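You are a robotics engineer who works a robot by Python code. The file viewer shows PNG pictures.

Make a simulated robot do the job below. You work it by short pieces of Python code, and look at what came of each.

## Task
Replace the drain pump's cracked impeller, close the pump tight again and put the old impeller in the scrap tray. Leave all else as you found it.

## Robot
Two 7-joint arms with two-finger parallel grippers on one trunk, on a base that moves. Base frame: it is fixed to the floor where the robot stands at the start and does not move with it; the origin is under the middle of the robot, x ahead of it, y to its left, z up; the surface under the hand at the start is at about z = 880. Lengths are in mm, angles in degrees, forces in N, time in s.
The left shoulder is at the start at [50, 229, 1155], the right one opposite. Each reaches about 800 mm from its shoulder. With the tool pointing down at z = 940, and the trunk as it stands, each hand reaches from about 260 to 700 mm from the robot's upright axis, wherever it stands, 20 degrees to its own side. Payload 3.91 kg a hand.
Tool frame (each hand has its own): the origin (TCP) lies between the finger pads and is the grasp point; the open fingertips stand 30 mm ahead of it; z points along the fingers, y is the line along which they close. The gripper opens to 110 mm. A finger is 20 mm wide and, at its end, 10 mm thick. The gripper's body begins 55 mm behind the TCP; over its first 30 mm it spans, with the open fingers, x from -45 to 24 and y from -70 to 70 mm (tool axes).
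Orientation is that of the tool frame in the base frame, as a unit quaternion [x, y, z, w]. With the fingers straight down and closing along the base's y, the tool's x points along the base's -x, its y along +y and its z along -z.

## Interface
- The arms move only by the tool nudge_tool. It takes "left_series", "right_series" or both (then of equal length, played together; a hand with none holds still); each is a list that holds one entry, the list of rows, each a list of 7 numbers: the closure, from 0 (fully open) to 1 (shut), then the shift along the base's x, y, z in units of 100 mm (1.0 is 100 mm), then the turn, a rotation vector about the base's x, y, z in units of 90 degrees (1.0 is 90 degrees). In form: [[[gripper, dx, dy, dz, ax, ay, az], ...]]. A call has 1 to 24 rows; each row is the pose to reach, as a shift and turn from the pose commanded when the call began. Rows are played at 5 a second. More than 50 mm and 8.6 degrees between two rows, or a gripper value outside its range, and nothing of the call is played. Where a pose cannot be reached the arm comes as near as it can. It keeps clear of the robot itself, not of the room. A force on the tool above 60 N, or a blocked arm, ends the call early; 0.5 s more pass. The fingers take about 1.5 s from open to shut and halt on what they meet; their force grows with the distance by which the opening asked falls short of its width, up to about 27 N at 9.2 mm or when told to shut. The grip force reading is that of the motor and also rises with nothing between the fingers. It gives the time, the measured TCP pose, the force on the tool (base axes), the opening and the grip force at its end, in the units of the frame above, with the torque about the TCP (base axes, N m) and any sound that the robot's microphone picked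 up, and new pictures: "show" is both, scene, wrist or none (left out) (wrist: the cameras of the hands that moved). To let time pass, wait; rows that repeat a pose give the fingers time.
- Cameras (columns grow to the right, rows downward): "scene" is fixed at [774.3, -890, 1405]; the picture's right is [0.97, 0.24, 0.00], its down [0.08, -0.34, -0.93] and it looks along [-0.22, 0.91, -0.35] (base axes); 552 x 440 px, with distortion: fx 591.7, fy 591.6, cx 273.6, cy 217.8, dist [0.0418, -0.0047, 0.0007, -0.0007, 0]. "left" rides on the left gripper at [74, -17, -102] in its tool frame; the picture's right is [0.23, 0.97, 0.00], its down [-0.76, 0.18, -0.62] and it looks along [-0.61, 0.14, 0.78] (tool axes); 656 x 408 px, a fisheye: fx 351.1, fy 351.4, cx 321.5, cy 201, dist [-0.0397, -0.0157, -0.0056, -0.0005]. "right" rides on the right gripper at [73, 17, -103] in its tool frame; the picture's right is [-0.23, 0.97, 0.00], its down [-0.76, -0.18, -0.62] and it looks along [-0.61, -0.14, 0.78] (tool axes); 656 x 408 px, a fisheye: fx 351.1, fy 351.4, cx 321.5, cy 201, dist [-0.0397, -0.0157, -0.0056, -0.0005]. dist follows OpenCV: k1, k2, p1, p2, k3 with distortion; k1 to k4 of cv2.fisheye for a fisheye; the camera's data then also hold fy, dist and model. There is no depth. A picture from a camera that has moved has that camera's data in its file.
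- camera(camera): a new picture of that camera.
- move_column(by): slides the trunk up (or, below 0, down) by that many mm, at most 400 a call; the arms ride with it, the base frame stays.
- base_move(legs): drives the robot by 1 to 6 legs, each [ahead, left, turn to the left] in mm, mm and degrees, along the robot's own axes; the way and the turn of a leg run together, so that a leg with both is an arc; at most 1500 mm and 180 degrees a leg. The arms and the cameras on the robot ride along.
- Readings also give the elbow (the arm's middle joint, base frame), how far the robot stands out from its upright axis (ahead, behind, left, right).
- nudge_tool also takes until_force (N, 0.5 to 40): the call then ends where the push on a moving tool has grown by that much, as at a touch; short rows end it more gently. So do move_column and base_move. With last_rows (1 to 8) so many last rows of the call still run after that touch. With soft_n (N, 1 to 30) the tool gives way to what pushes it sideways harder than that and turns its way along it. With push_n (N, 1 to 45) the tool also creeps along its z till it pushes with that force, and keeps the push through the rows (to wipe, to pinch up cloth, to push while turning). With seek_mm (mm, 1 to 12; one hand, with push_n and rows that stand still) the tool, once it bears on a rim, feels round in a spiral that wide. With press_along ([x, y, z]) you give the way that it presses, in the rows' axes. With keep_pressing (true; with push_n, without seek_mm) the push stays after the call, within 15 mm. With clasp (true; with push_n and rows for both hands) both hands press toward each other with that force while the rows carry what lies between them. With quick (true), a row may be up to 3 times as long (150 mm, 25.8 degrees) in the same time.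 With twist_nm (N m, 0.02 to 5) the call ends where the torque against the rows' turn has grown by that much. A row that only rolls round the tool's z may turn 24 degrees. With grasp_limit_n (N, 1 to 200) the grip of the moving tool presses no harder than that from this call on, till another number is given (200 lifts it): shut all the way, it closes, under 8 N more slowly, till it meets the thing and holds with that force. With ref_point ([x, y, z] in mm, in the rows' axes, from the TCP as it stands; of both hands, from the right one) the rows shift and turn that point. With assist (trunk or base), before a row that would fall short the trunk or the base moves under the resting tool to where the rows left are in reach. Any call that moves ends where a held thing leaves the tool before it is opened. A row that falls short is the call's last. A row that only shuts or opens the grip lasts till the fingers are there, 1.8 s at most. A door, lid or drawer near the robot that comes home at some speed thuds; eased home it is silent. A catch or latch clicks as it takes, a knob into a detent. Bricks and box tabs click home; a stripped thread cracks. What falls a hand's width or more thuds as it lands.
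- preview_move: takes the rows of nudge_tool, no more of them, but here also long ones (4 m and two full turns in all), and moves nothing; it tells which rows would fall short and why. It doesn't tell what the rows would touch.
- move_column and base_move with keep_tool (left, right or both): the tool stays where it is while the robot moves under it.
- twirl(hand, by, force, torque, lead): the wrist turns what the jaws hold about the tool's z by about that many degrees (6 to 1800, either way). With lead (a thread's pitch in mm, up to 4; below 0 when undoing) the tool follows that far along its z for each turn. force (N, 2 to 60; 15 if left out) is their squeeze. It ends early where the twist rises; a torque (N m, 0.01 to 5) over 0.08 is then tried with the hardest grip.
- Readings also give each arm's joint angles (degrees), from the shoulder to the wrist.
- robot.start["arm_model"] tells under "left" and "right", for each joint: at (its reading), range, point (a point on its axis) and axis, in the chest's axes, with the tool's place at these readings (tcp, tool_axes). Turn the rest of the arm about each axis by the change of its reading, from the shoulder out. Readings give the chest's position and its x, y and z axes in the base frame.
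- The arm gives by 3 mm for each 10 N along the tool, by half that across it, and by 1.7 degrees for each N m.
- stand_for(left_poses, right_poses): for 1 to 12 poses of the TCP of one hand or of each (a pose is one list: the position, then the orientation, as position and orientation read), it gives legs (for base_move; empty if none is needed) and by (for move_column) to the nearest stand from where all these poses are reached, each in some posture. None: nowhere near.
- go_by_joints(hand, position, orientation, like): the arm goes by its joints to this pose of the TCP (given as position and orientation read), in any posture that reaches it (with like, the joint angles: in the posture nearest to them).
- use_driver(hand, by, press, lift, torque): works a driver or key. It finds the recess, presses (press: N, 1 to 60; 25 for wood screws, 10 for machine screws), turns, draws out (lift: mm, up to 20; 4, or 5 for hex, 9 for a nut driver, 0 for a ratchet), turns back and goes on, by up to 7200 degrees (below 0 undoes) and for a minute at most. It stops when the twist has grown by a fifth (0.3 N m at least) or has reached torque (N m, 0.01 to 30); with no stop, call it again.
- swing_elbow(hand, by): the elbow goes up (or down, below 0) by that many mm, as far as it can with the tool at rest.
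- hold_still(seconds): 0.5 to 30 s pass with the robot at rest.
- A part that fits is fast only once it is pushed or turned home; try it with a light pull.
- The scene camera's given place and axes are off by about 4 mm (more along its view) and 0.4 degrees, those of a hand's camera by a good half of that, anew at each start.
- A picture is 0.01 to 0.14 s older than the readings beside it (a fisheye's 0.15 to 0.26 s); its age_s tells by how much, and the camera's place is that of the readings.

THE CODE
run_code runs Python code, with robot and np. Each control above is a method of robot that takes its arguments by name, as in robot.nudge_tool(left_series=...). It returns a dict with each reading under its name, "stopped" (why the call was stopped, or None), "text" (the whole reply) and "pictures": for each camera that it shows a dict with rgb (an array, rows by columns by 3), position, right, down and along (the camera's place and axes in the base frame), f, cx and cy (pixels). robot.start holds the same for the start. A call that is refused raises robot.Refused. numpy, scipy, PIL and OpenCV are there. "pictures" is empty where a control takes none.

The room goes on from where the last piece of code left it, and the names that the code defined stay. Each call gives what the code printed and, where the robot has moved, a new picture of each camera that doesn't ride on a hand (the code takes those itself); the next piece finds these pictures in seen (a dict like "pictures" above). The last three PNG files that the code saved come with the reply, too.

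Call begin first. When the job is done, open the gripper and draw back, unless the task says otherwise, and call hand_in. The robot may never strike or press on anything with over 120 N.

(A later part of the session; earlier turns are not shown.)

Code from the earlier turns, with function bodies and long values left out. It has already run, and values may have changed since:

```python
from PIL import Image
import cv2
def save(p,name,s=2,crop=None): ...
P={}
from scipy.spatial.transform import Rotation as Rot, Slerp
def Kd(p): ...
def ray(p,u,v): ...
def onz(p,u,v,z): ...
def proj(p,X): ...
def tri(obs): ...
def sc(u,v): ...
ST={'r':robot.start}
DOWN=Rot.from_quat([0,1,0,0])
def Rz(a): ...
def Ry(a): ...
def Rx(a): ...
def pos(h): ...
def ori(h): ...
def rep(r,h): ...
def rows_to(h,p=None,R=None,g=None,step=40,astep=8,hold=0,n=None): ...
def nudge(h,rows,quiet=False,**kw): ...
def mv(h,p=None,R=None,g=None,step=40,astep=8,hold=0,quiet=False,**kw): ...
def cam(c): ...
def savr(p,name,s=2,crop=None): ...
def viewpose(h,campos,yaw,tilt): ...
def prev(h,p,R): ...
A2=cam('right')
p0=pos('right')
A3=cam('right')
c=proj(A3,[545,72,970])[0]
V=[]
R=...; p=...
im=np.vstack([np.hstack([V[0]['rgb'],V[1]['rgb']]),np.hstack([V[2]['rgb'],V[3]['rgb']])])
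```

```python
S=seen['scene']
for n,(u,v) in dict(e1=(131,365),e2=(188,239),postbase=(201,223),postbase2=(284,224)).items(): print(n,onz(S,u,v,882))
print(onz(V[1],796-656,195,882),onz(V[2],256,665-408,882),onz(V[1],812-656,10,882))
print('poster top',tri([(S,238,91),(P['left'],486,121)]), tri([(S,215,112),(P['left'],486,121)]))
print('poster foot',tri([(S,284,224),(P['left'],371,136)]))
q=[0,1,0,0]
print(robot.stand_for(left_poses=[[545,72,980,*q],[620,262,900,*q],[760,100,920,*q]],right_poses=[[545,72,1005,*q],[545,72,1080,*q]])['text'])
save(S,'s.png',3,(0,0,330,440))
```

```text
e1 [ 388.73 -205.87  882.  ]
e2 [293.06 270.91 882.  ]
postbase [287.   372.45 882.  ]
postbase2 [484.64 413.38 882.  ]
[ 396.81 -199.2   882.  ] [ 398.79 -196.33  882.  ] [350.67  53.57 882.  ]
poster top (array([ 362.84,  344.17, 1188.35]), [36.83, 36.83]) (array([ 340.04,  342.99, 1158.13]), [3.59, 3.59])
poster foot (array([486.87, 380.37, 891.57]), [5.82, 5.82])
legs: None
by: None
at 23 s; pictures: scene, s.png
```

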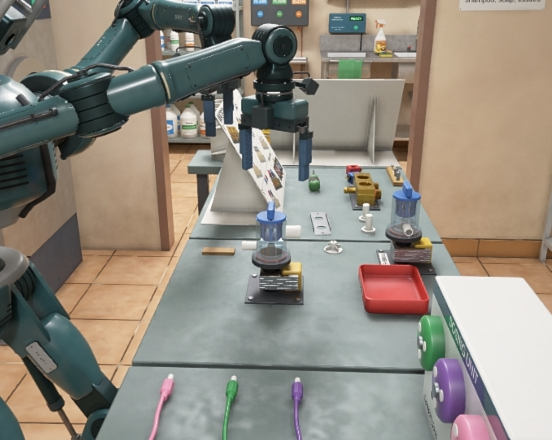

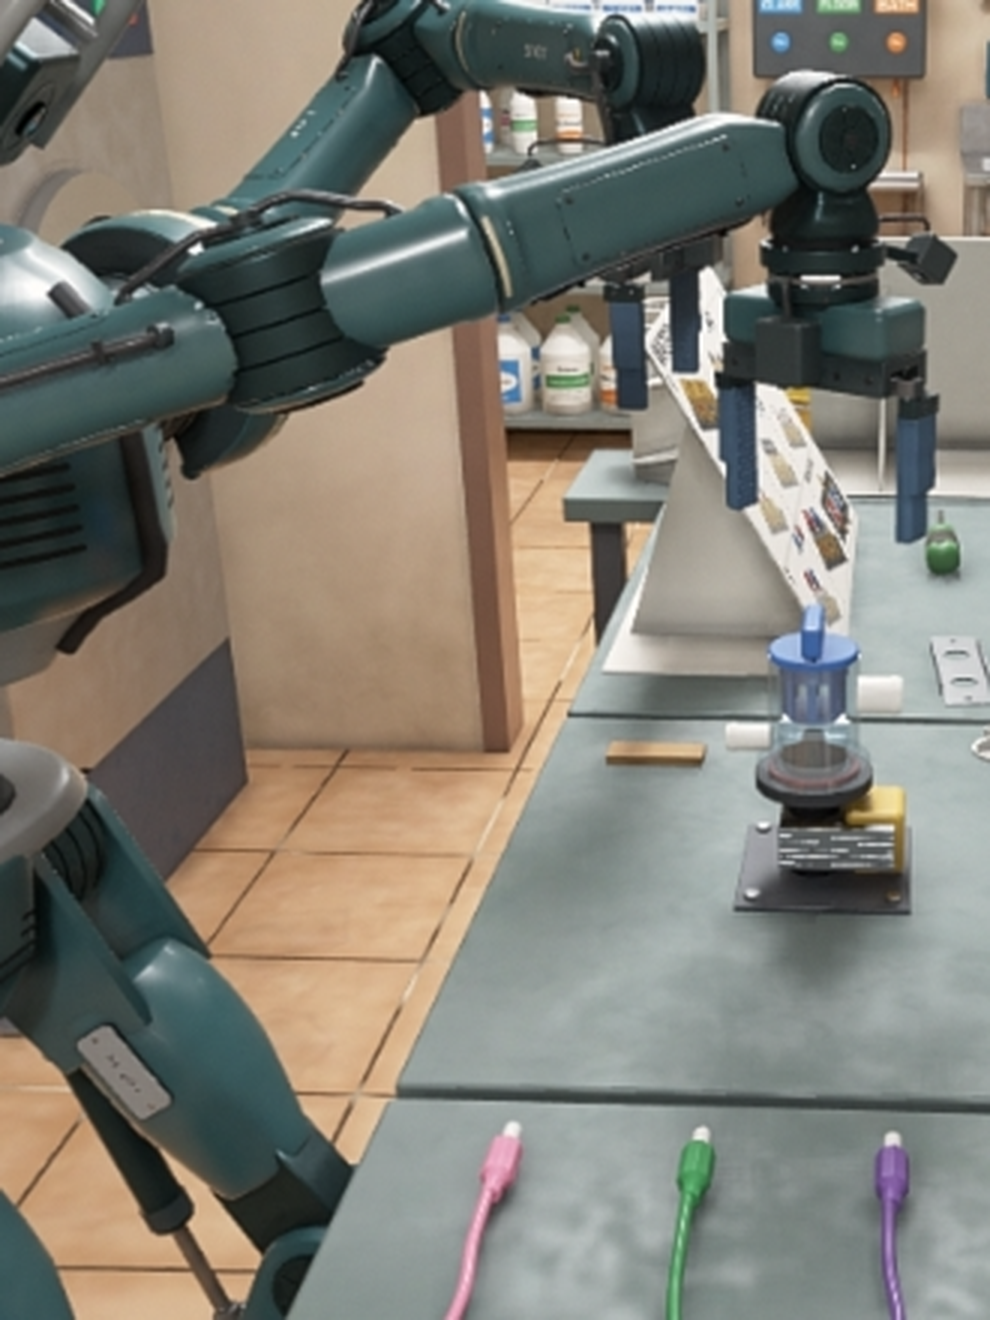

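```python
mv('right',[480,-110,1150],Rz(-30)*DOWN,hold=1)
mv('left',[395,250,1180],DOWN,step=20)
mv('left',[420,140,1170],DOWN,hold=1)
print(ST['r']['left_elbow'],ST['r']['left_joint angles'])
```

```text
right t 25.8 p [ 481.8 -108.9 1148.4] zyx [-30.27   0.14  -0.08] F [-0.4, -0.4, 0.3] T [-0.03, 0.01, 0.02] open 110.1 gf 0.0 stop None ["right joints allow a turn about the tool's z of: [290.0, -80.0]"]
left t 26.9 p [ 394.9  249.7 1180.2] zyx [ 0.  0. -0.] F [-0.6, -0.2, -0.9] T [0.0, 0.03, 0.02] open 110.1 gf 0.1 stop None ["left joints allow a turn about the tool's z of: [40.0, -320.0]"]
left t 28.1 p [ 417.8  139.6 1170.8] zyx [ 0.  0. -0.] F [0.1, 0.3, 0.5] T [0.01, -0.01, 0.03] open 110.1 gf 0.0 stop None ["left joints allow a turn about the tool's z of: [50.0, -290.0]"]
[245.0, 384.9, 1345.6] [-44.6, 146.9, 68.3, 97.4, -52.8, 91.4, -122.6]
at 28 s; pictures: scene
```

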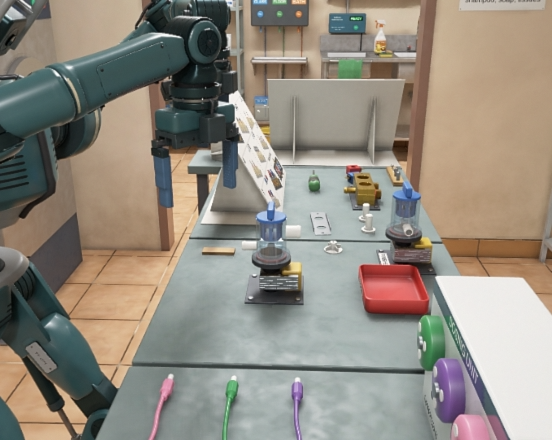

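```python
r=robot.base_move(legs=[[48,-12,5]]); ST['r']=r; print(r['text'])
```

```text
time: 29.5
left_position: [453.6, 165.3, 1171.0]
left_orientation: [-0.044, 0.999, 0.0, 0.0]
left_wrist_force: [0.0, -0.1, 0.5]
left_ft_torque: [0.0, 0.01, 0.02]
left_opening: 110.1
left_grasp_force: 0.0
left_joint angles: [-44.5, 146.8, 68.2, 97.6, -52.7, 91.3, -122.6]
left_elbow: [257.6, 390.8, 1343.6]
right_position: [535.8, -77.3, 1148.0]
right_orientation: [0.215, 0.977, -0.001, 0.0]
right_wrist_force: [0.4, -0.3, 0.4]
right_ft_torque: [0.0, 0.01, 0.0]
right_opening: 110.1
right_grasp_force: 0.0
right_joint angles: [111.5, 26.4, -87.9, 83.0, -71.7, 103.8, -90.9]
right_elbow: [395.5, -331.6, 1261.0]
trunk travel left (down, up): [-375.0, 128.0]
robot x, y, heading: [47.5, -6.8, 4.9]
stands out: [529.0, 295.0, 453.0, 411.0]
chest position: [48.0, -9.3, 1154.6]
chest axes: [[0.9962, 0.0868, 0.0003], [-0.0868, 0.9962, 0.0], [-0.0003, 0.0, 1.0]]
at 29 s; pictures: scene
```

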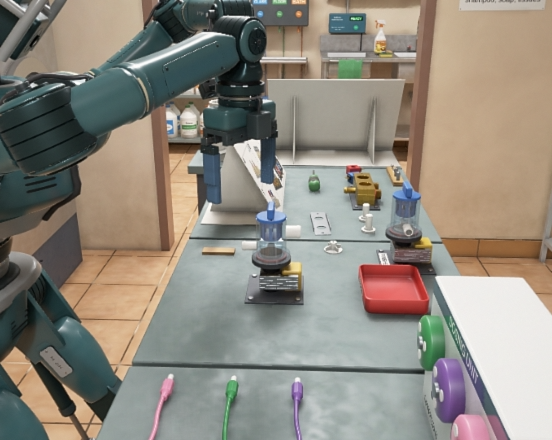

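```python
mv('right',[500,-200,1140],Rz(-30)*DOWN,hold=1)
VL=[]
for yaw in [0,60,120,180]:
    R=Rz(yaw)*DOWN
    p=np.array([545,72,1125.])+Rz(yaw).apply([-20,0,0])
    mv('left',p,R,hold=3); print(ST['r']['left_elbow'],ST['r']['left_joint angles'])
    VL.append(cam('left'))
def quad(V,name):
    im=np.vstack([np.hstack([V[0]['rgb'],V[1]['rgb']]),np.hstack([V[2]['rgb'],V[3]['rgb']])])
    Image.fromarray(im).save(name)
quad(VL,'a.png')
```

```text
right t 30.8 p [ 499.5 -198.8 1141.3] zyx [-29.91   0.22   0.06] F [0.1, -0.5, 0.7] T [0.01, -0.01, 0.01] open 110.1 gf 0.1 stop None ["right joints allow a turn about the tool's z of: [270.0, -80.0]"]
left t 31.5 p [ 462.3  152.8 1165.6] zyx [ 4.47 -0.11  0.  ] F [0.3, -0.6, -0.1] T [0.02, -0.01, -0.01] open 110.1 gf 0.1 stop None ['left hand out of reach, approached as far as the arm can: row 1 (row 1: joint 2 at its end (1 is at the shoulder); short by 15.0 mm and 1.0 degrees)', "left joints allow a turn about the tool's z of: [50.0, -290.0]"]
[299.1, 398.3, 1288.3] [-60.2, 146.7, 87.3, 95.9, -63.6, 100.8, -115.9]
left t 32.0 p [ 464.5  153.2 1164.6] zyx [ 4.93 -0.11  0.  ] F [0.4, 0.6, 0.4] T [0.02, -0.01, 0.01] open 110.1 gf 0.0 stop None ['left hand out of reach, approached as far as the arm can: row 1 (row 1: joint 2 at its end (1 is at the shoulder); short by 18.0 mm and 7.0 degrees)', "left joints allow a turn about the tool's z of: [50.0, -280.0]"]
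[299.2, 397.0, 1290.3] [-60.1, 146.8, 87.0, 95.7, -63.6, 100.7, -115.7]
left t 32.6 p [ 464.4  153.4 1164.7] zyx [ 6.07 -0.11  0.01] F [0.4, 0.6, 0.3] T [0.01, -0.01, 0.0] open 110.1 gf 0.1 stop None ['left hand out of reach, approached as far as the arm can: row 1 (row 1: joint 2 at its end (1 is at the shoulder); short by 8.0 mm and 7.0 degrees)', "left joints allow a turn about the tool's z of: [60.0, -280.0]"]
[298.3, 395.9, 1285.1] [-60.7, 146.8, 88.1, 95.4, -64.0, 101.5, -114.4]
left t 34.5 p [ 470.7  153.5 1160.9] zyx [16.44 -0.45 -0.74] F [-0.1, -0.1, 0.0] T [0.01, 0.03, -0.06] open 110.1 gf 0.0 stop None ['left hand out of reach, approached as far as the arm can: row 1 (row 1: joint 2 at its end (1 is at the shoulder); short by 5.0 mm and 6.0 degrees)', "left joints allow a turn about the tool's z of: [70.0, -270.0]"]
[304.4, 396.3, 1282.5] [-62.1, 146.5, 88.7, 95.0, -65.2, 100.8, -104.6]
at 34 s; pictures: scene, a.png
```

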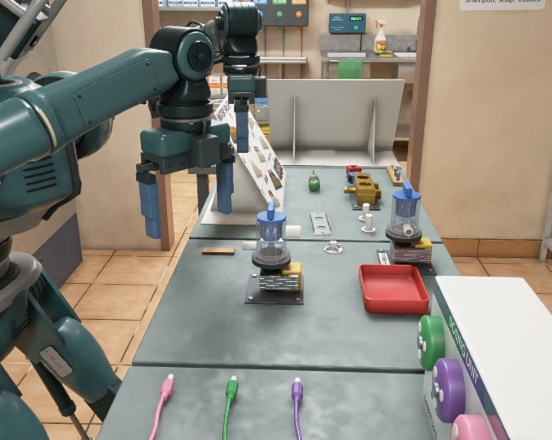

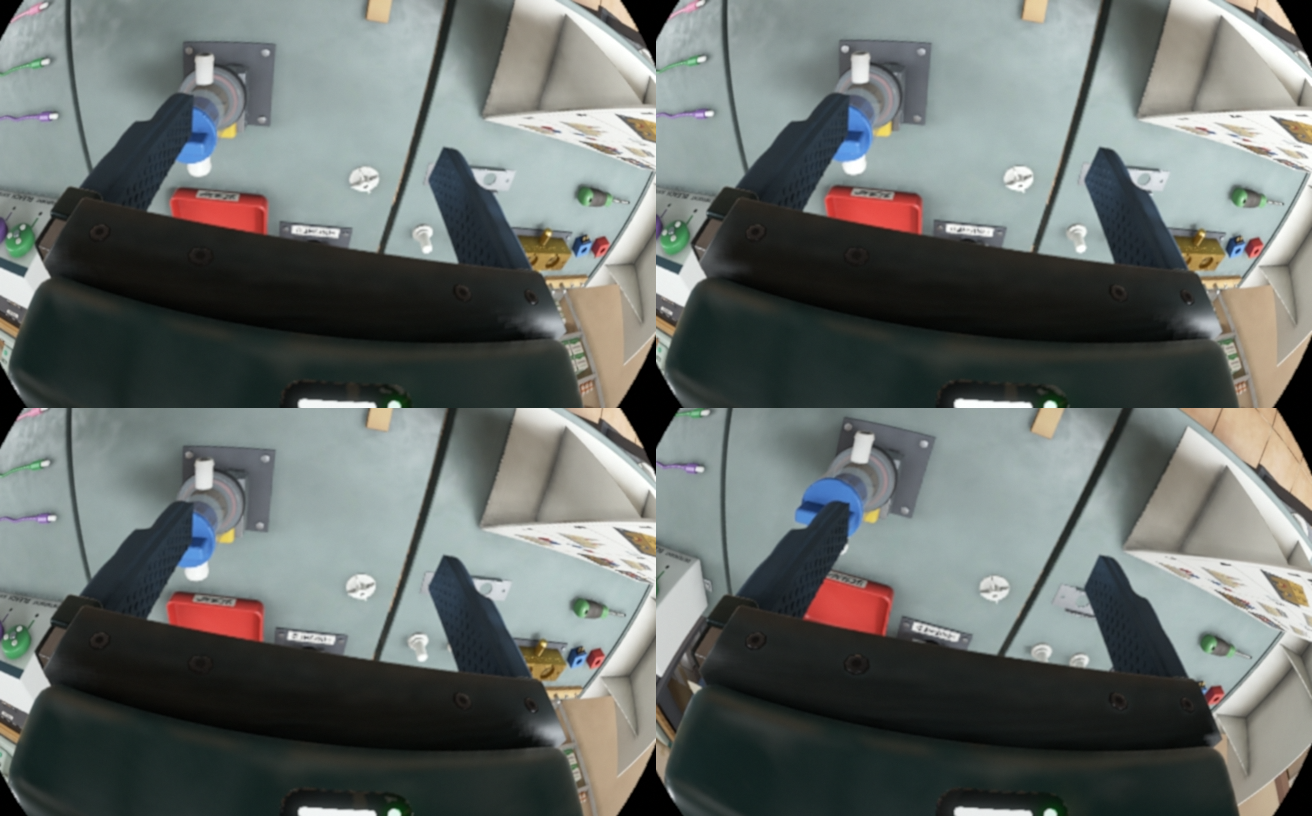

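```python
AM=robot.start['arm_model']
def fk(h,q,chest=None,axes=None):
    m=AM[h]; pts=[np.array(x,float) for x in m['point']]+[np.array(m['tcp'],float)]
    ax=[np.array(x,float)/np.linalg.norm(x) for x in m['axis']]; T=np.array(m['tool_axes'],float)
    for i in range(7):
        R=Rot.from_rotvec(ax[i]*np.radians(q[i]-m['at'][i]))
        for j in range(i+1,8): pts[j]=pts[i]+R.apply(pts[j]-pts[i])
        for j in range(i+1,7): ax[j]=R.apply(ax[j])
        T=R.apply(T)
    c=np.array(ST['r']['chest position'] if chest is None else chest); A=np.array(ST['r']['chest axes'])
    return np.array([c+p@A for p in pts]),T@A
q0=np.array(ST['r']['left_joint angles']); print(fk('left',q0)[0][[3,5,7]],pos('left'))
q1=np.array([q0[0]+180,180-q0[1],q0[2]-180,*q0[3:]])
for sg in [1,-1]:
  q1=np.array([q0[0]+180,180-q0[1],q0[2]-180*sg,*q0[3:]])
  print(q1)
  for t in np.linspace(0,1,9):
    p,T=fk('left',q0+(q1-q0)*t); print(round(t,2),p[3],p[5],p[7],T[2])
  break
prev('left',[545,72,1000],DOWN)
```

```text
[[ 301.7   398.59 1281.35]
 [ 468.42  158.14 1350.55]
 [ 469.77  155.35 1160.58]] [ 470.7  153.5 1160.9]
[ 117.9   33.5  -91.3   95.   -65.2  100.8 -104.6]
0.0 [ 301.7   398.59 1281.35] [ 468.42  158.14 1350.55] [ 469.77  155.35 1160.58] [ 0.01 -0.01 -1.  ]
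0.12 [ 206.21  452.75 1321.88] [ 442.19  282.65 1397.92] [ 464.33  301.46 1210.15] [ 0.12  0.1  -0.99]
0.25 [ 114.73  494.82 1303.23] [ 383.39  414.09 1411.41] [ 415.7   422.74 1224.38] [ 0.17  0.05 -0.98]
0.38 [  62.35  522.7  1239.64] [ 333.38  513.67 1369.5 ] [ 375.16  486.83 1186.1 ] [ 0.22 -0.14 -0.97]
0.5 [  68.47  534.41 1164.53] [ 336.75  551.59 1299.18] [ 381.18  480.28 1128.76] [ 0.23 -0.38 -0.9 ]
0.62 [ 127.36  528.15 1116.46] [ 394.22  515.7  1254.41] [ 424.15  411.6  1098.31] [ 0.16 -0.55 -0.82]
0.75 [ 210.39  502.83 1121.91] [ 460.11  415.9  1265.03] [ 463.76  308.89 1108.07] [ 0.02 -0.56 -0.83]
0.88 [ 279.04  458.83 1183.77] [ 486.85  282.77 1311.13] [ 475.12  211.41 1135.43] [-0.06 -0.38 -0.92]
1.0 [ 301.75  398.54 1281.35] [ 468.48  158.1  1350.56] [ 469.84  155.31 1160.58] [ 0.01 -0.01 -1.  ]
left hand would fall short: row 1, 2, 3, 4, 5, 6, 7, 8, 9, 10, 11, 12 (row 1: joint 1, 2 at its end (1 is at the shoulder); short by 12.0 mm and 1.0 degrees; another posture of the arm reaches the last pose; with assist the robot looks for a place from which the rows are in reach)
at 34 s; pictures: scene
```

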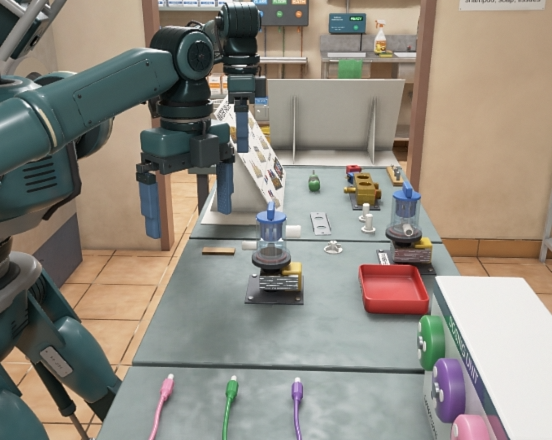

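```python
r=robot.move_column(by=120); ST['r']=r; rep(r,'left')
mv('left',[420,300,1350],DOWN,hold=1); print(ST['r']['left_elbow'],ST['r']['left_joint angles'])
q0=np.array(ST['r']['left_joint angles'])
q1=np.array([q0[0]+180,180-q0[1],q0[2]-180,*q0[3:]]); print(q1)
for t in np.linspace(0,1,9):
    p,T=fk('left',q0+(q1-q0)*t); print(round(t,2),p[3],p[5],p[7],T[2])
```

```text
left t 36.5 p [ 471.4  152.9 1280.6] zyx [16.43 -0.47 -0.86] F [0.2, -0.2, -0.7] T [-0.01, 0.0, 0.01] open 110.1 gf 0.0 stop None []
left t 38.1 p [ 420.1  301.7 1349.5] zyx [ 0.46 -0.23 -0.11] F [-0.4, 0.1, 0.0] T [-0.01, 0.0, -0.01] open 110.1 gf 0.1 stop None ["left joints allow a turn about the tool's z of: [30.0, -330.0]"]
[186.5, 466.6, 1434.6] [-37.2, 128.4, 68.8, 95.7, -56.3, 108.1, -141.0]
[ 142.8   51.6 -111.2   95.7  -56.3  108.1 -141. ]
0.0 [ 189.39  463.64 1436.05] [ 419.96  301.23 1540.25] [ 420.36  301.28 1350.25] [ 0.  0. -1.]
0.12 [ 110.24  490.2  1428.63] [ 367.08  398.77 1555.41] [ 381.26  391.71 1366.07] [ 0.07 -0.04 -1.  ]
0.25 [  57.    511.08 1386.48] [ 317.63  484.34 1533.97] [ 343.64  452.21 1348.52] [ 0.14 -0.17 -0.98]
0.38 [  43.4   525.45 1330.54] [ 300.22  536.86 1486.46] [ 332.96  472.27 1310.8 ] [ 0.17 -0.34 -0.92]
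0.5 [  69.    532.13 1285.91] [ 324.85  544.46 1443.33] [ 353.11  452.75 1279.34] [ 0.15 -0.48 -0.86]
0.62 [ 119.22  529.83 1272.83] [ 373.68  507.43 1431.4 ] [ 386.8   405.49 1271.6 ] [ 0.07 -0.54 -0.84]
0.75 [ 170.67  517.62 1299.59] [ 416.03  438.83 1454.47] [ 413.42  350.41 1286.33] [-0.01 -0.47 -0.88]
0.88 [ 199.54  495.29 1360.  ] [ 431.8   361.53 1496.23] [ 424.36  309.92 1313.53] [-0.04 -0.27 -0.96]
1.0 [ 189.44  463.6  1436.08] [ 420.02  301.21 1540.29] [ 420.42  301.25 1350.29] [ 0.  0. -1.]
at 38 s; pictures: scene
```

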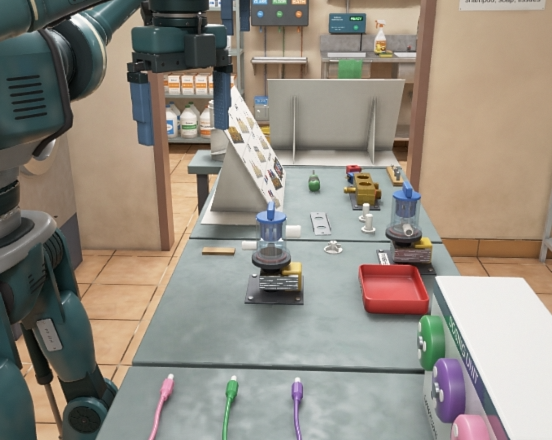

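```python
try:
    r=robot.go_by_joints(hand='left',position=[450,240,1300],orientation=[0,1,0,0],like=[125,42,-95,96,-60,102,-130]); ST['r']=r; rep(r,'left'); print(r['left_elbow'],r['left_joint angles'])
except robot.Refused as e: print(e)
```

```text
left t 43.9 p [ 449.   238.3 1299.4] zyx [-0.11 -0.23 -0.  ] F [0.2, -0.3, 0.4] T [-0.01, 0.0, 0.03] open 110.1 gf 0.0 stop None []
[251.9, 445.0, 1399.7] [122.5, 46.0, -93.3, 98.3, -64.3, 106.1, -129.8]
at 44 s; pictures: scene
```

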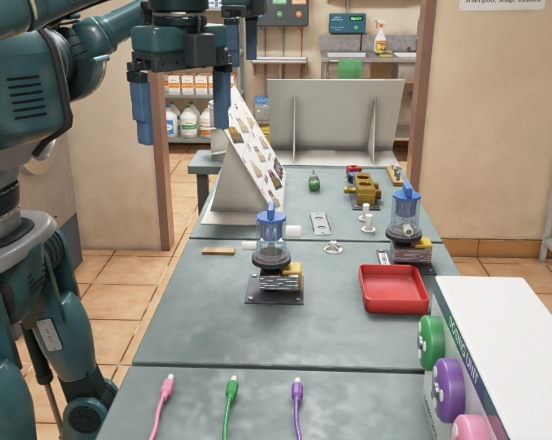

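```python
L1=cam('left'); save(L1,'a.png'); save(seen['scene'],'s.png',6,(190,70,310,240))
print(proj(L1,[340,343,1158])*2, (proj(seen['scene'],[340,343,1158])-[190,70])*6)
```

```text
[[989.5  -38.17]] [[141.82 257.6 ]]
at 44 s; pictures: a.png, s.png
```

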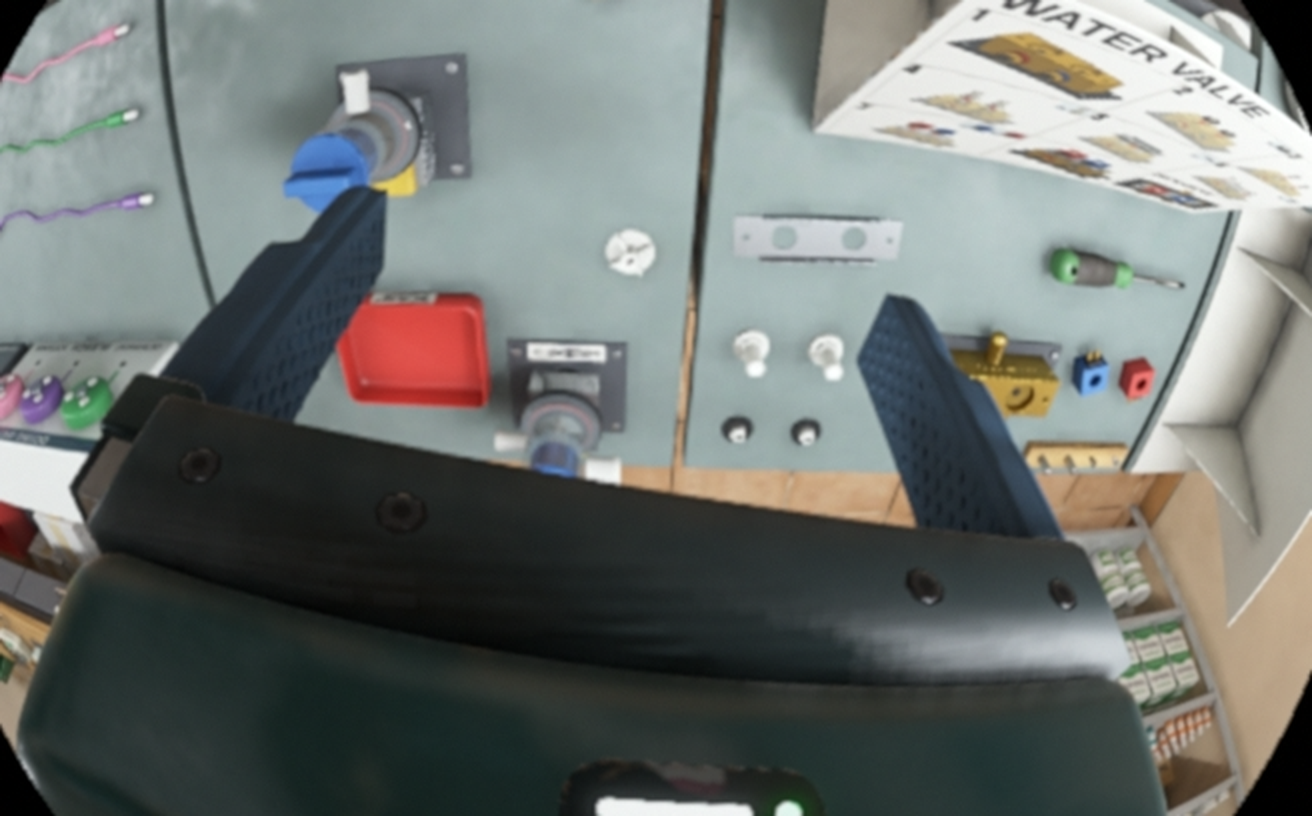

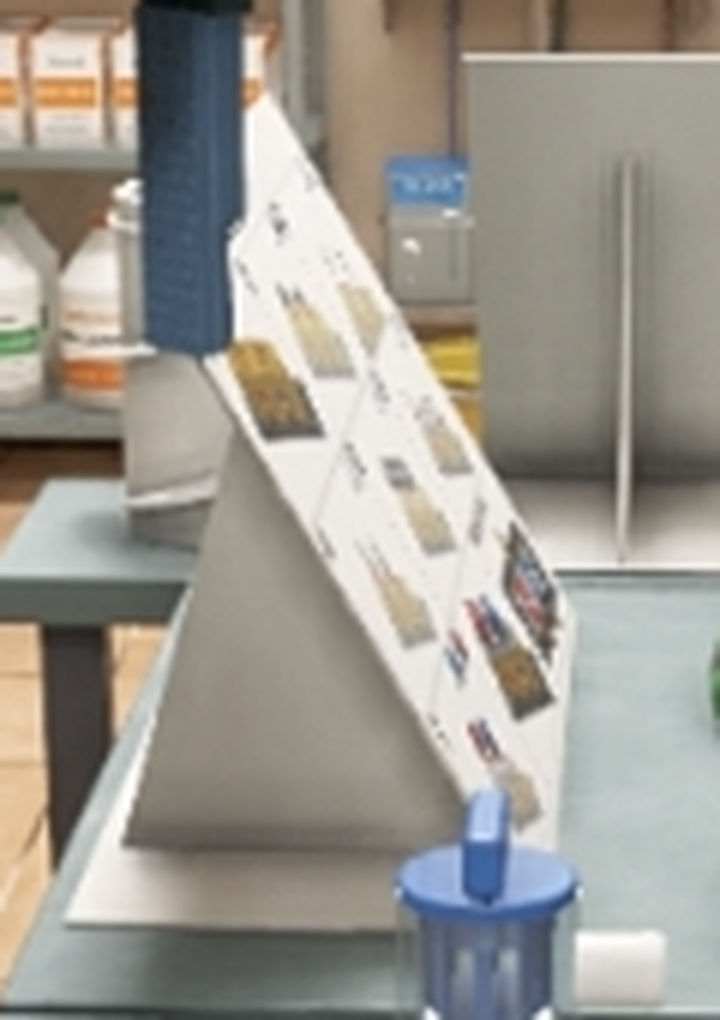

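```python
PE=np.vstack([np.linspace([340,343,1158],[270,690,1158],30),np.linspace([340,343,1158],[487,380,885],30)])
def clr():
    p,_=fk('left',ST['r']['left_joint angles']); 
    A=np.vstack([np.linspace(p[1],p[3],20),np.linspace(p[3],p[5],20),np.linspace(p[5],p[7],12)])
    d=np.linalg.norm(A[:,None]-PE[None],axis=2).min()
    print('  elbow',ST['r']['left_elbow'],'q',ST['r']['left_joint angles'],'poster clr',round(d)); return d
mv('left',[520,90,1220],DOWN); clr()
VL=[]
for yaw in [0,60,120,180]:
    R=Rz(yaw)*DOWN
    p=np.array([545,72,1125.])+Rz(yaw).apply([-20,0,0])
    mv('left',p,R,hold=3); 
    VL.append(cam('left'))
    if clr()<100: break
quad(VL,'a.png')
```

```text
left t 45.5 p [ 519.6   91.2 1219.1] zyx [-0.    0.11  0.11] F [0.1, 0.6, 0.5] T [-0.04, -0.03, 0.04] open 110.1 gf 0.0 stop None ["left joints allow a turn about the tool's z of: [50.0, -320.0]"]
  elbow [347.6, 334.6, 1382.1] q [111.6, 20.3, -96.2, 83.7, -70.0, 93.7, -122.0] poster clr 210
left t 46.8 p [ 524.9   71.9 1126.8] zyx [-0.11  0.11  0.11] F [-0.6, -0.9, -0.1] T [0.0, -0.02, 0.0] open 110.1 gf 0.1 stop None ["left joints allow a turn about the tool's z of: [50.0, -310.0]"]
  elbow [364.6, 324.1, 1344.5] q [103.5, 17.9, -101.3, 85.9, -76.6, 84.1, -119.0] poster clr 179
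left t 49.1 p [ 537.3   55.2 1124.8] zyx [60.1  -0.23 -0.4 ] F [0.0, 0.9, -0.6] T [0.01, 0.01, 0.03] open 110.1 gf 0.1 stop None ["left joints allow a turn about the tool's z of: [110.0, -250.0]"]
  elbow [368.0, 302.4, 1355.5] q [105.4, 13.7, -105.0, 81.3, -73.3, 81.0, -60.5] poster clr 191
left t 51.4 p [ 553.9   54.3 1126. ] zyx [120.25   0.26   0.01] F [1.0, 0.0, 0.3] T [-0.01, 0.01, 0.02] open 110.1 gf 0.0 stop None ["left joints allow a turn about the tool's z of: [170.0, -190.0]"]
  elbow [370.9, 284.9, 1363.1] q [108.6, 10.2, -110.5, 75.3, -67.5, 79.2, -5.2] poster clr 204
left t 53.7 p [ 566.2   72.3 1124.2] zyx [179.88   0.34   0.23] F [0.2, -0.5, 0.8] T [0.02, -0.01, 0.03] open 110.1 gf 0.1 stop None ["left joints allow a turn about the tool's z of: [220.0, -130.0]"]
  elbow [364.3, 282.9, 1381.1] q [111.5, 9.9, -117.1, 73.3, -62.1, 76.0, 49.6] poster clr 214
at 54 s; pictures: scene, a.png
```

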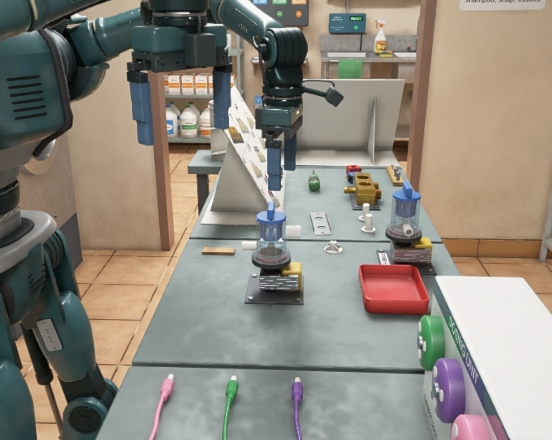

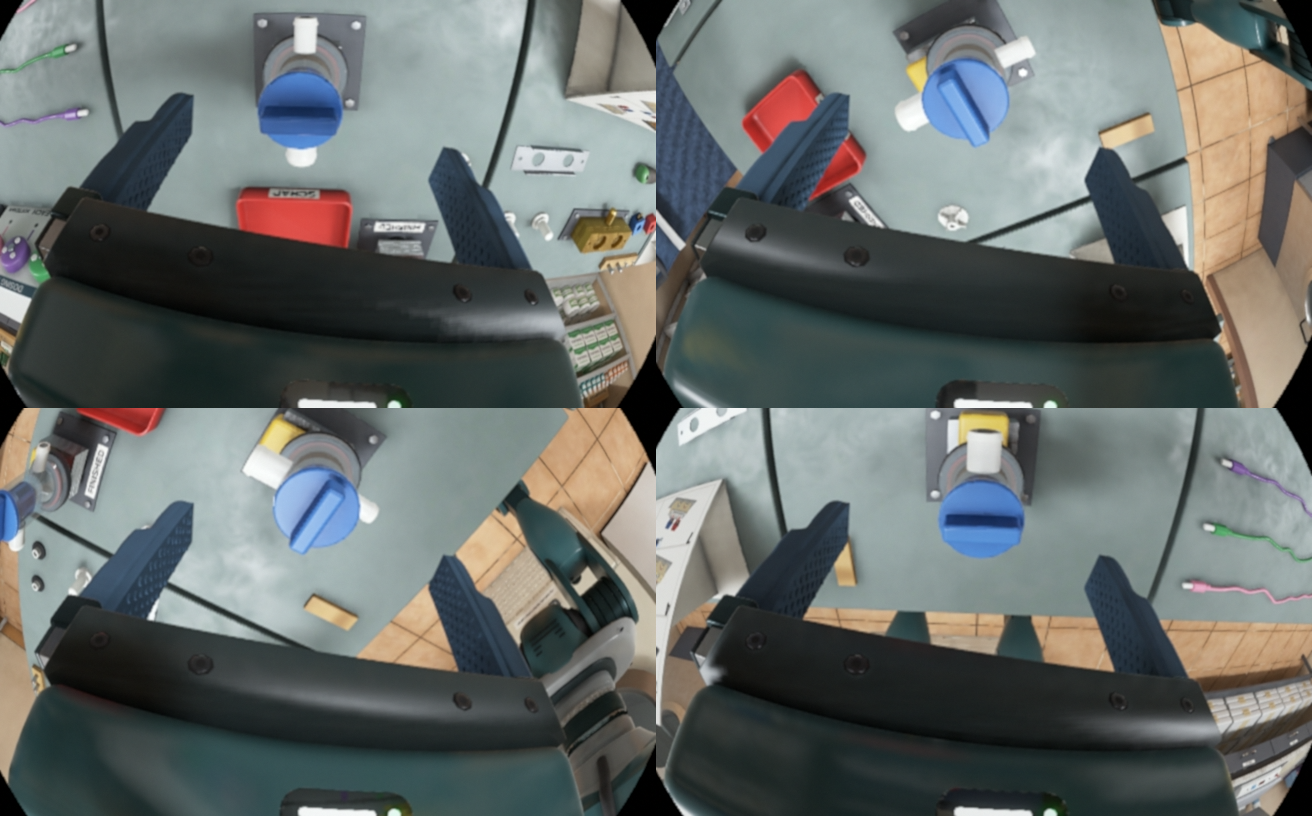

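```python
mv('left',[610,200,1110],Rz(150)*DOWN); clr()
mv('left',[625,250,1040],Rz(150)*DOWN); d=clr()
VI=[]
if d>100:
  for yaw in [150,100,50,0]:
    R=Rz(yaw)*DOWN
    p=np.array([620,262,975.])+Rz(yaw).apply([-10,0,0])
    mv('left',p,R,hold=3); 
    VI.append(cam('left'))
    if clr()<90: break
  if len(VI)==4: quad(VI,'a.png')
```

```text
left t 55.0 p [ 611.6  199.1 1109.9] zyx [149.98  -0.05  -0.25] F [0.2, 0.0, 0.1] T [0.03, -0.02, -0.05] open 110.1 gf 0.1 stop None ["left joints allow a turn about the tool's z of: [170.0, -180.0]"]
  elbow [354.6, 343.3, 1349.0] q [106.8, 21.8, -116.9, 65.9, -66.8, 78.3, 3.1] poster clr 184
left t 56.0 p [ 623.6  251.3 1038.6] zyx [150.2    0.09  -0.33] F [1.5, 1.1, 0.2] T [-0.01, -0.02, 0.02] open 110.1 gf 0.0 stop None ["left joints allow a turn about the tool's z of: [170.0, -180.0]"]
  elbow [351.0, 358.6, 1308.3] q [98.8, 24.6, -118.4, 60.2, -69.7, 73.0, -4.3] poster clr 148
left t 57.1 p [630.1 255.6 974.6] zyx [149.73  -0.2    0.3 ] F [0.4, -0.7, 0.0] T [-0.02, 0.01, -0.02] open 110.1 gf 0.0 stop None ["left joints allow a turn about the tool's z of: [160.0, -180.0]"]
  elbow [363.2, 348.0, 1270.4] q [91.1, 21.8, -118.9, 53.7, -71.7, 67.9, -7.1] poster clr 113
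left t 59.2 p [619.1 253.9 977.6] zyx [99.82 -0.24  0.1 ] F [-1.1, -0.3, -0.1] T [0.02, 0.05, 0.0] open 110.1 gf 0.0 stop None ["left joints allow a turn about the tool's z of: [110.0, -230.0]"]
  elbow [360.6, 356.7, 1270.1] q [90.5, 24.0, -116.3, 57.6, -75.1, 68.4, -54.4] poster clr 112
left t 61.3 p [613.8 254.9 975.4] zyx [50.05 -0.01  0.26] F [0.3, -0.3, 0.3] T [-0.03, -0.03, 0.01] open 110.1 gf 0.0 stop None ["left joints allow a turn about the tool's z of: [70.0, -280.0]"]
  elbow [355.5, 363.0, 1267.0] q [89.0, 25.6, -112.9, 59.6, -78.6, 69.7, -102.7] poster clr 106
left t 63.4 p [609.6 261.7 973.1] zyx [-0.    0.34  0.11] F [0.3, -0.4, 0.1] T [-0.02, -0.01, 0.04] open 110.1 gf 0.1 stop None ["left joints allow a turn about the tool's z of: [20.0, -330.0]"]
  elbow [349.7, 371.9, 1262.8] q [89.4, 27.0, -112.9, 60.8, -78.8, 70.0, -153.0] poster clr 104
at 63 s; pictures: scene, a.png
```

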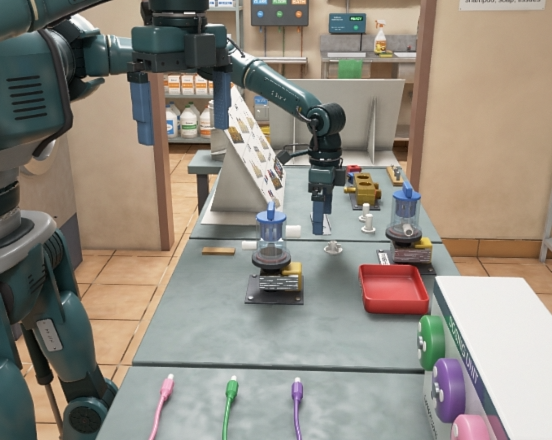

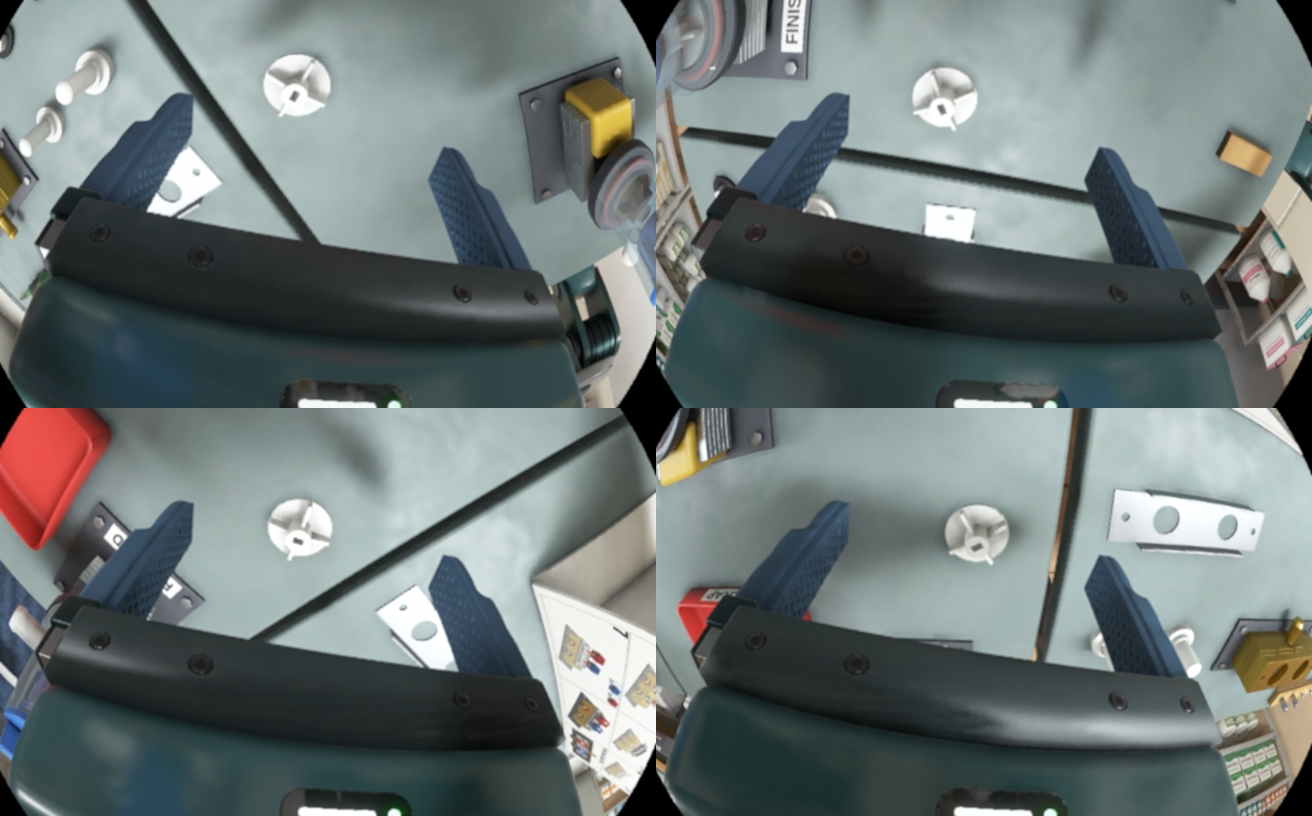

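```python
def crops(V,X,half=45,s=7,name='a.png',cols=2,draw=None):
    ims=[];org=[]
    for p in V:
        c=np.round(proj(p,X)[0]).astype(int); o=c-half; org.append(o)
        im=np.array(Image.fromarray(p['rgb']).crop((o[0],o[1],o[0]+2*half,o[1]+2*half)).resize((2*half*s,2*half*s),Image.BICUBIC))
        if draw is not None:
            for pts,col in draw:
                for q in (proj(p,pts)-o+.5)*s-.5: cv2.circle(im,(int(round(q[0])),int(round(q[1]))),1,col,-1)
        ims.append(im)
    while len(ims)%cols: ims.append(ims[0]*0)
    Image.fromarray(np.vstack([np.hstack(ims[i:i+cols]) for i in range(0,len(ims),cols)])).save(name)
    W=2*half*s
    def back(u,v):
        i=int(v//W)*cols+int(u//W); return (V[i],org[i][0]+(u%W+.5)/s-.5,org[i][1]+(v%W+.5)/s-.5)
    return back
bk=crops(VI,[620,262,895],45,7)
```

```text
at 63 s; pictures: a.png
```

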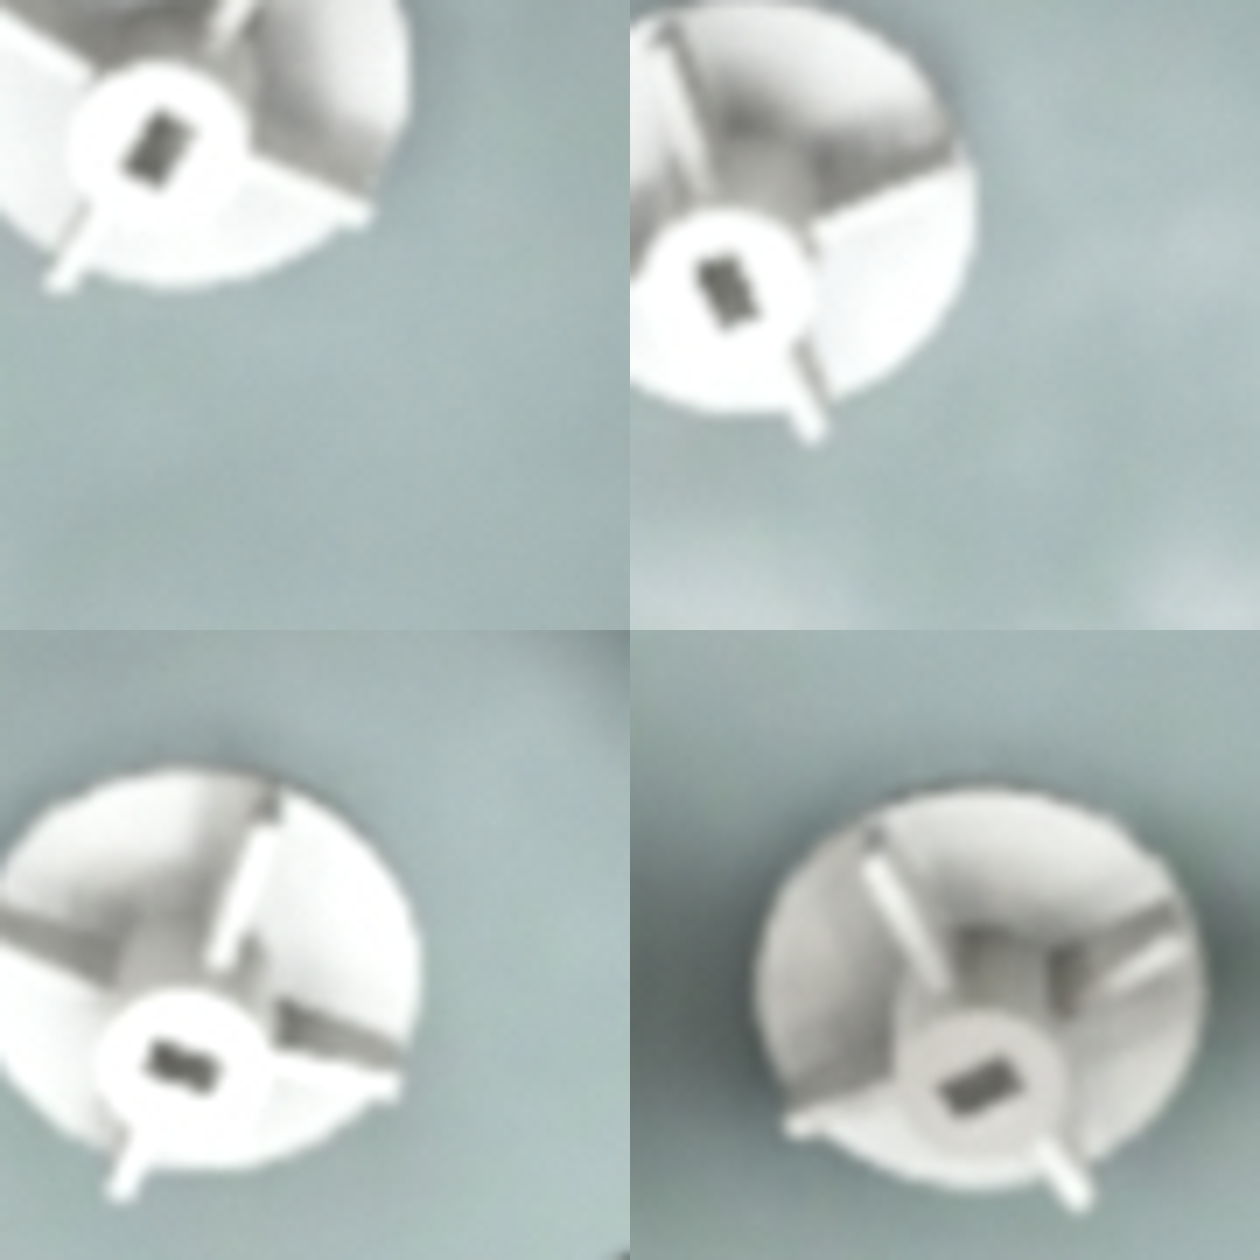

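```python
oB=[bk(160,149),bk(727,291),bk(183,1066),bk(980,1087)]
print(tri(oB))
oVa=[bk(60,283),bk(812,436),bk(122,1192),bk(1082,1203)]
for o in oVa: print(onz(*o,900))
Ximp=tri(oB)[0]
bk2=crops(VL,[545,72,960],80,4,'a.png')
```

```text
(array([636.32, 269.45, 888.44]), [1.38, 0.7, 0.6, 1.74])
[631.29 279.84 900.  ]
[626.78 274.12 900.  ]
[643.82 272.6  900.  ]
[638.02 277.33 900.  ]
at 63 s; pictures: a.png
```

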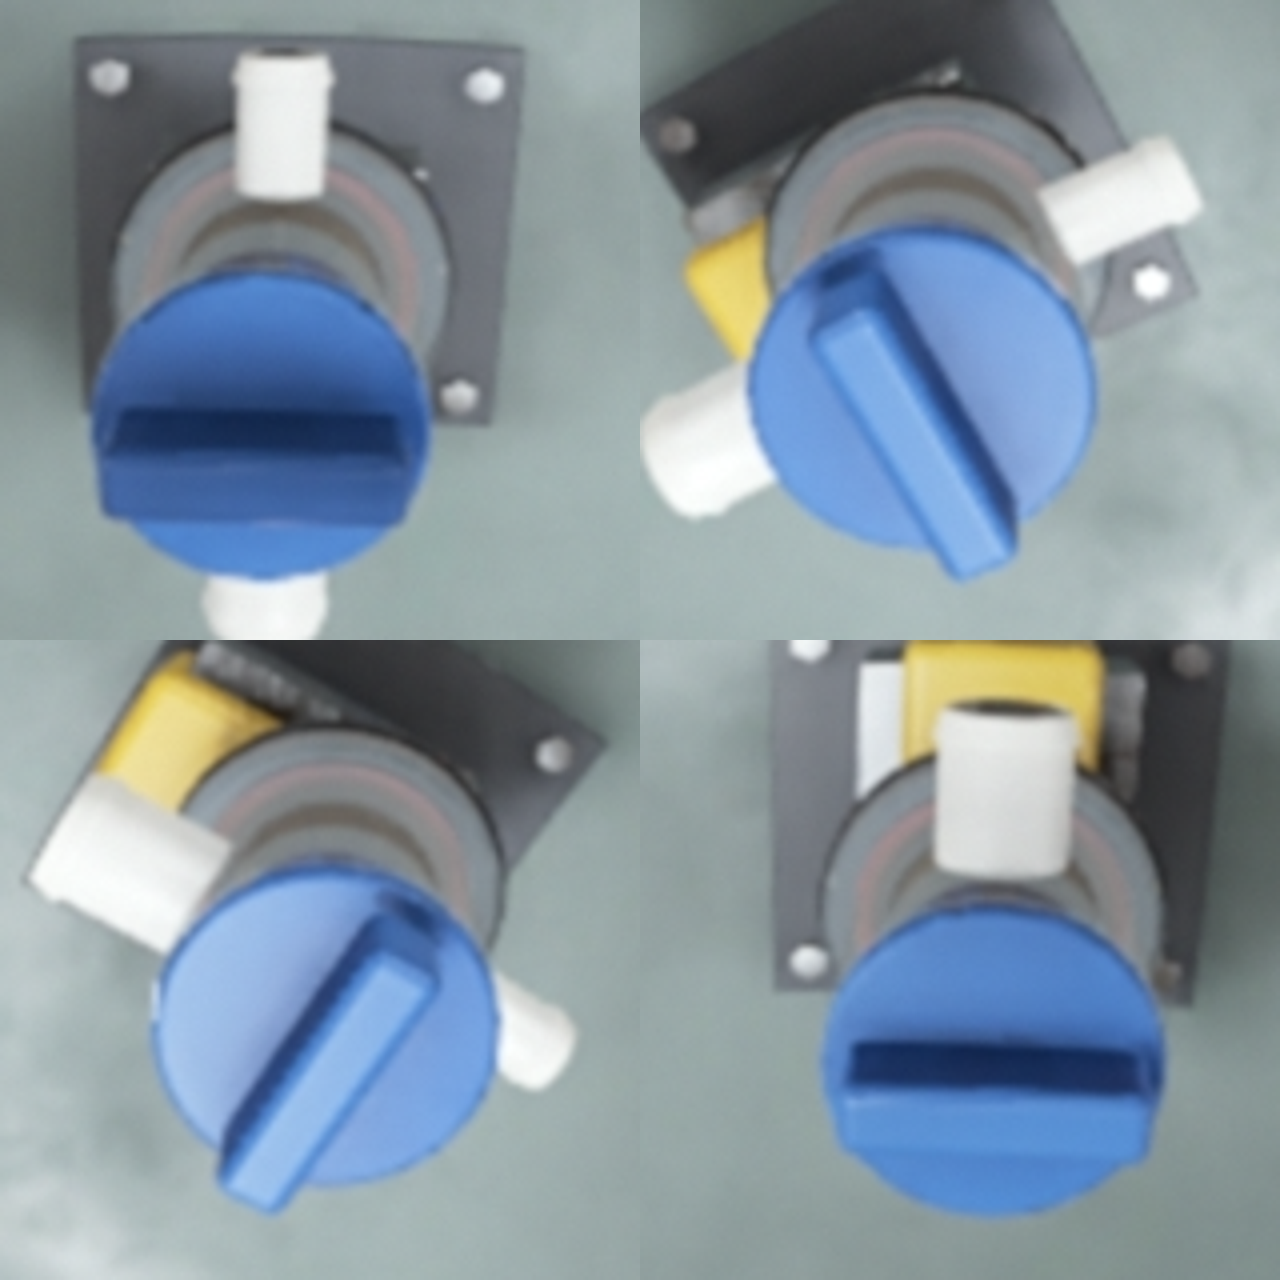

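```python
mv('left',[600,262,1090],Rz(30)*DOWN,hold=3); VI.append(cam('left')); clr()
mv('left',[540,310,1250],Rz(0)*DOWN,hold=3); L2=cam('left'); clr()
mv('right',[530,40,1200],Rz(12)*DOWN,hold=3); R0=cam('right')
VR=[]
for yaw in [12,-48,-108,-168]:
    R=Rz(yaw)*DOWN
    p=np.array([550,72,1115.])+Rz(yaw).apply([-25,0,0])
    mv('right',p,R,hold=3)
    VR.append(cam('right'))
bk3=crops(VR,[550,72,950],80,4,'a.png')
```

```text
left t 64.9 p [ 602.2  260.7 1089.9] zyx [30.27  0.06  0.22] F [1.2, 0.5, 1.3] T [0.0, -0.01, 0.0] open 110.1 gf 0.1 stop None ["left joints allow a turn about the tool's z of: [50.0, -300.0]"]
  elbow [333.0, 389.3, 1326.3] q [101.9, 31.2, -110.7, 69.0, -75.3, 80.5, -120.1] poster clr 164
left t 66.7 p [ 538.2  310.2 1250.1] zyx [-0.11  0.   -0.46] F [0.1, -0.9, -0.2] T [0.01, 0.0, 0.01] open 110.1 gf 0.0 stop None ["left joints allow a turn about the tool's z of: [20.0, -330.0]"]
  elbow [268.8, 438.5, 1387.0] q [119.5, 43.2, -106.0, 78.8, -69.7, 98.6, -151.0] poster clr 220
right t 68.8 p [ 530.   39. 1200.] zyx [11.71 -0.25 -0.2 ] F [0.2, 0.9, 1.3] T [0.04, 0.01, 0.01] open 110.1 gf 0.2 stop None ["right joints allow a turn about the tool's z of: [320.0, -50.0]"]
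right t 70.1 p [ 524.7   68.5 1115.2] zyx [12.29  0.04  0.34] F [-0.1, -0.5, -0.6] T [0.03, -0.04, 0.0] open 110.1 gf 0.0 stop None ["right joints allow a turn about the tool's z of: [290.0, -50.0]"]
right t 72.4 p [ 533.6   89.9 1114.4] zyx [-48.26   0.27   0.25] F [0.4, -0.1, 0.8] T [0.02, -0.02, 0.0] open 110.1 gf 0.1 stop None ["right joints allow a turn about the tool's z of: [250.0, -110.0]"]
right t 74.7 p [ 559.    96.5 1116. ] zyx [-107.98   -0.09    0.07] F [0.4, -0.2, -0.2] T [-0.01, -0.03, -0.01] open 110.1 gf 0.0 stop None ["right joints allow a turn about the tool's z of: [180.0, -160.0]"]
right t 77.0 p [ 574.2   75.9 1115.5] zyx [-167.94    0.15    0.33] F [0.3, 1.1, -0.5] T [-0.01, -0.02, -0.01] open 110.1 gf 0.0 stop None ["right joints allow a turn about the tool's z of: [120.0, -220.0]"]
at 77 s; pictures: scene, a.png
```

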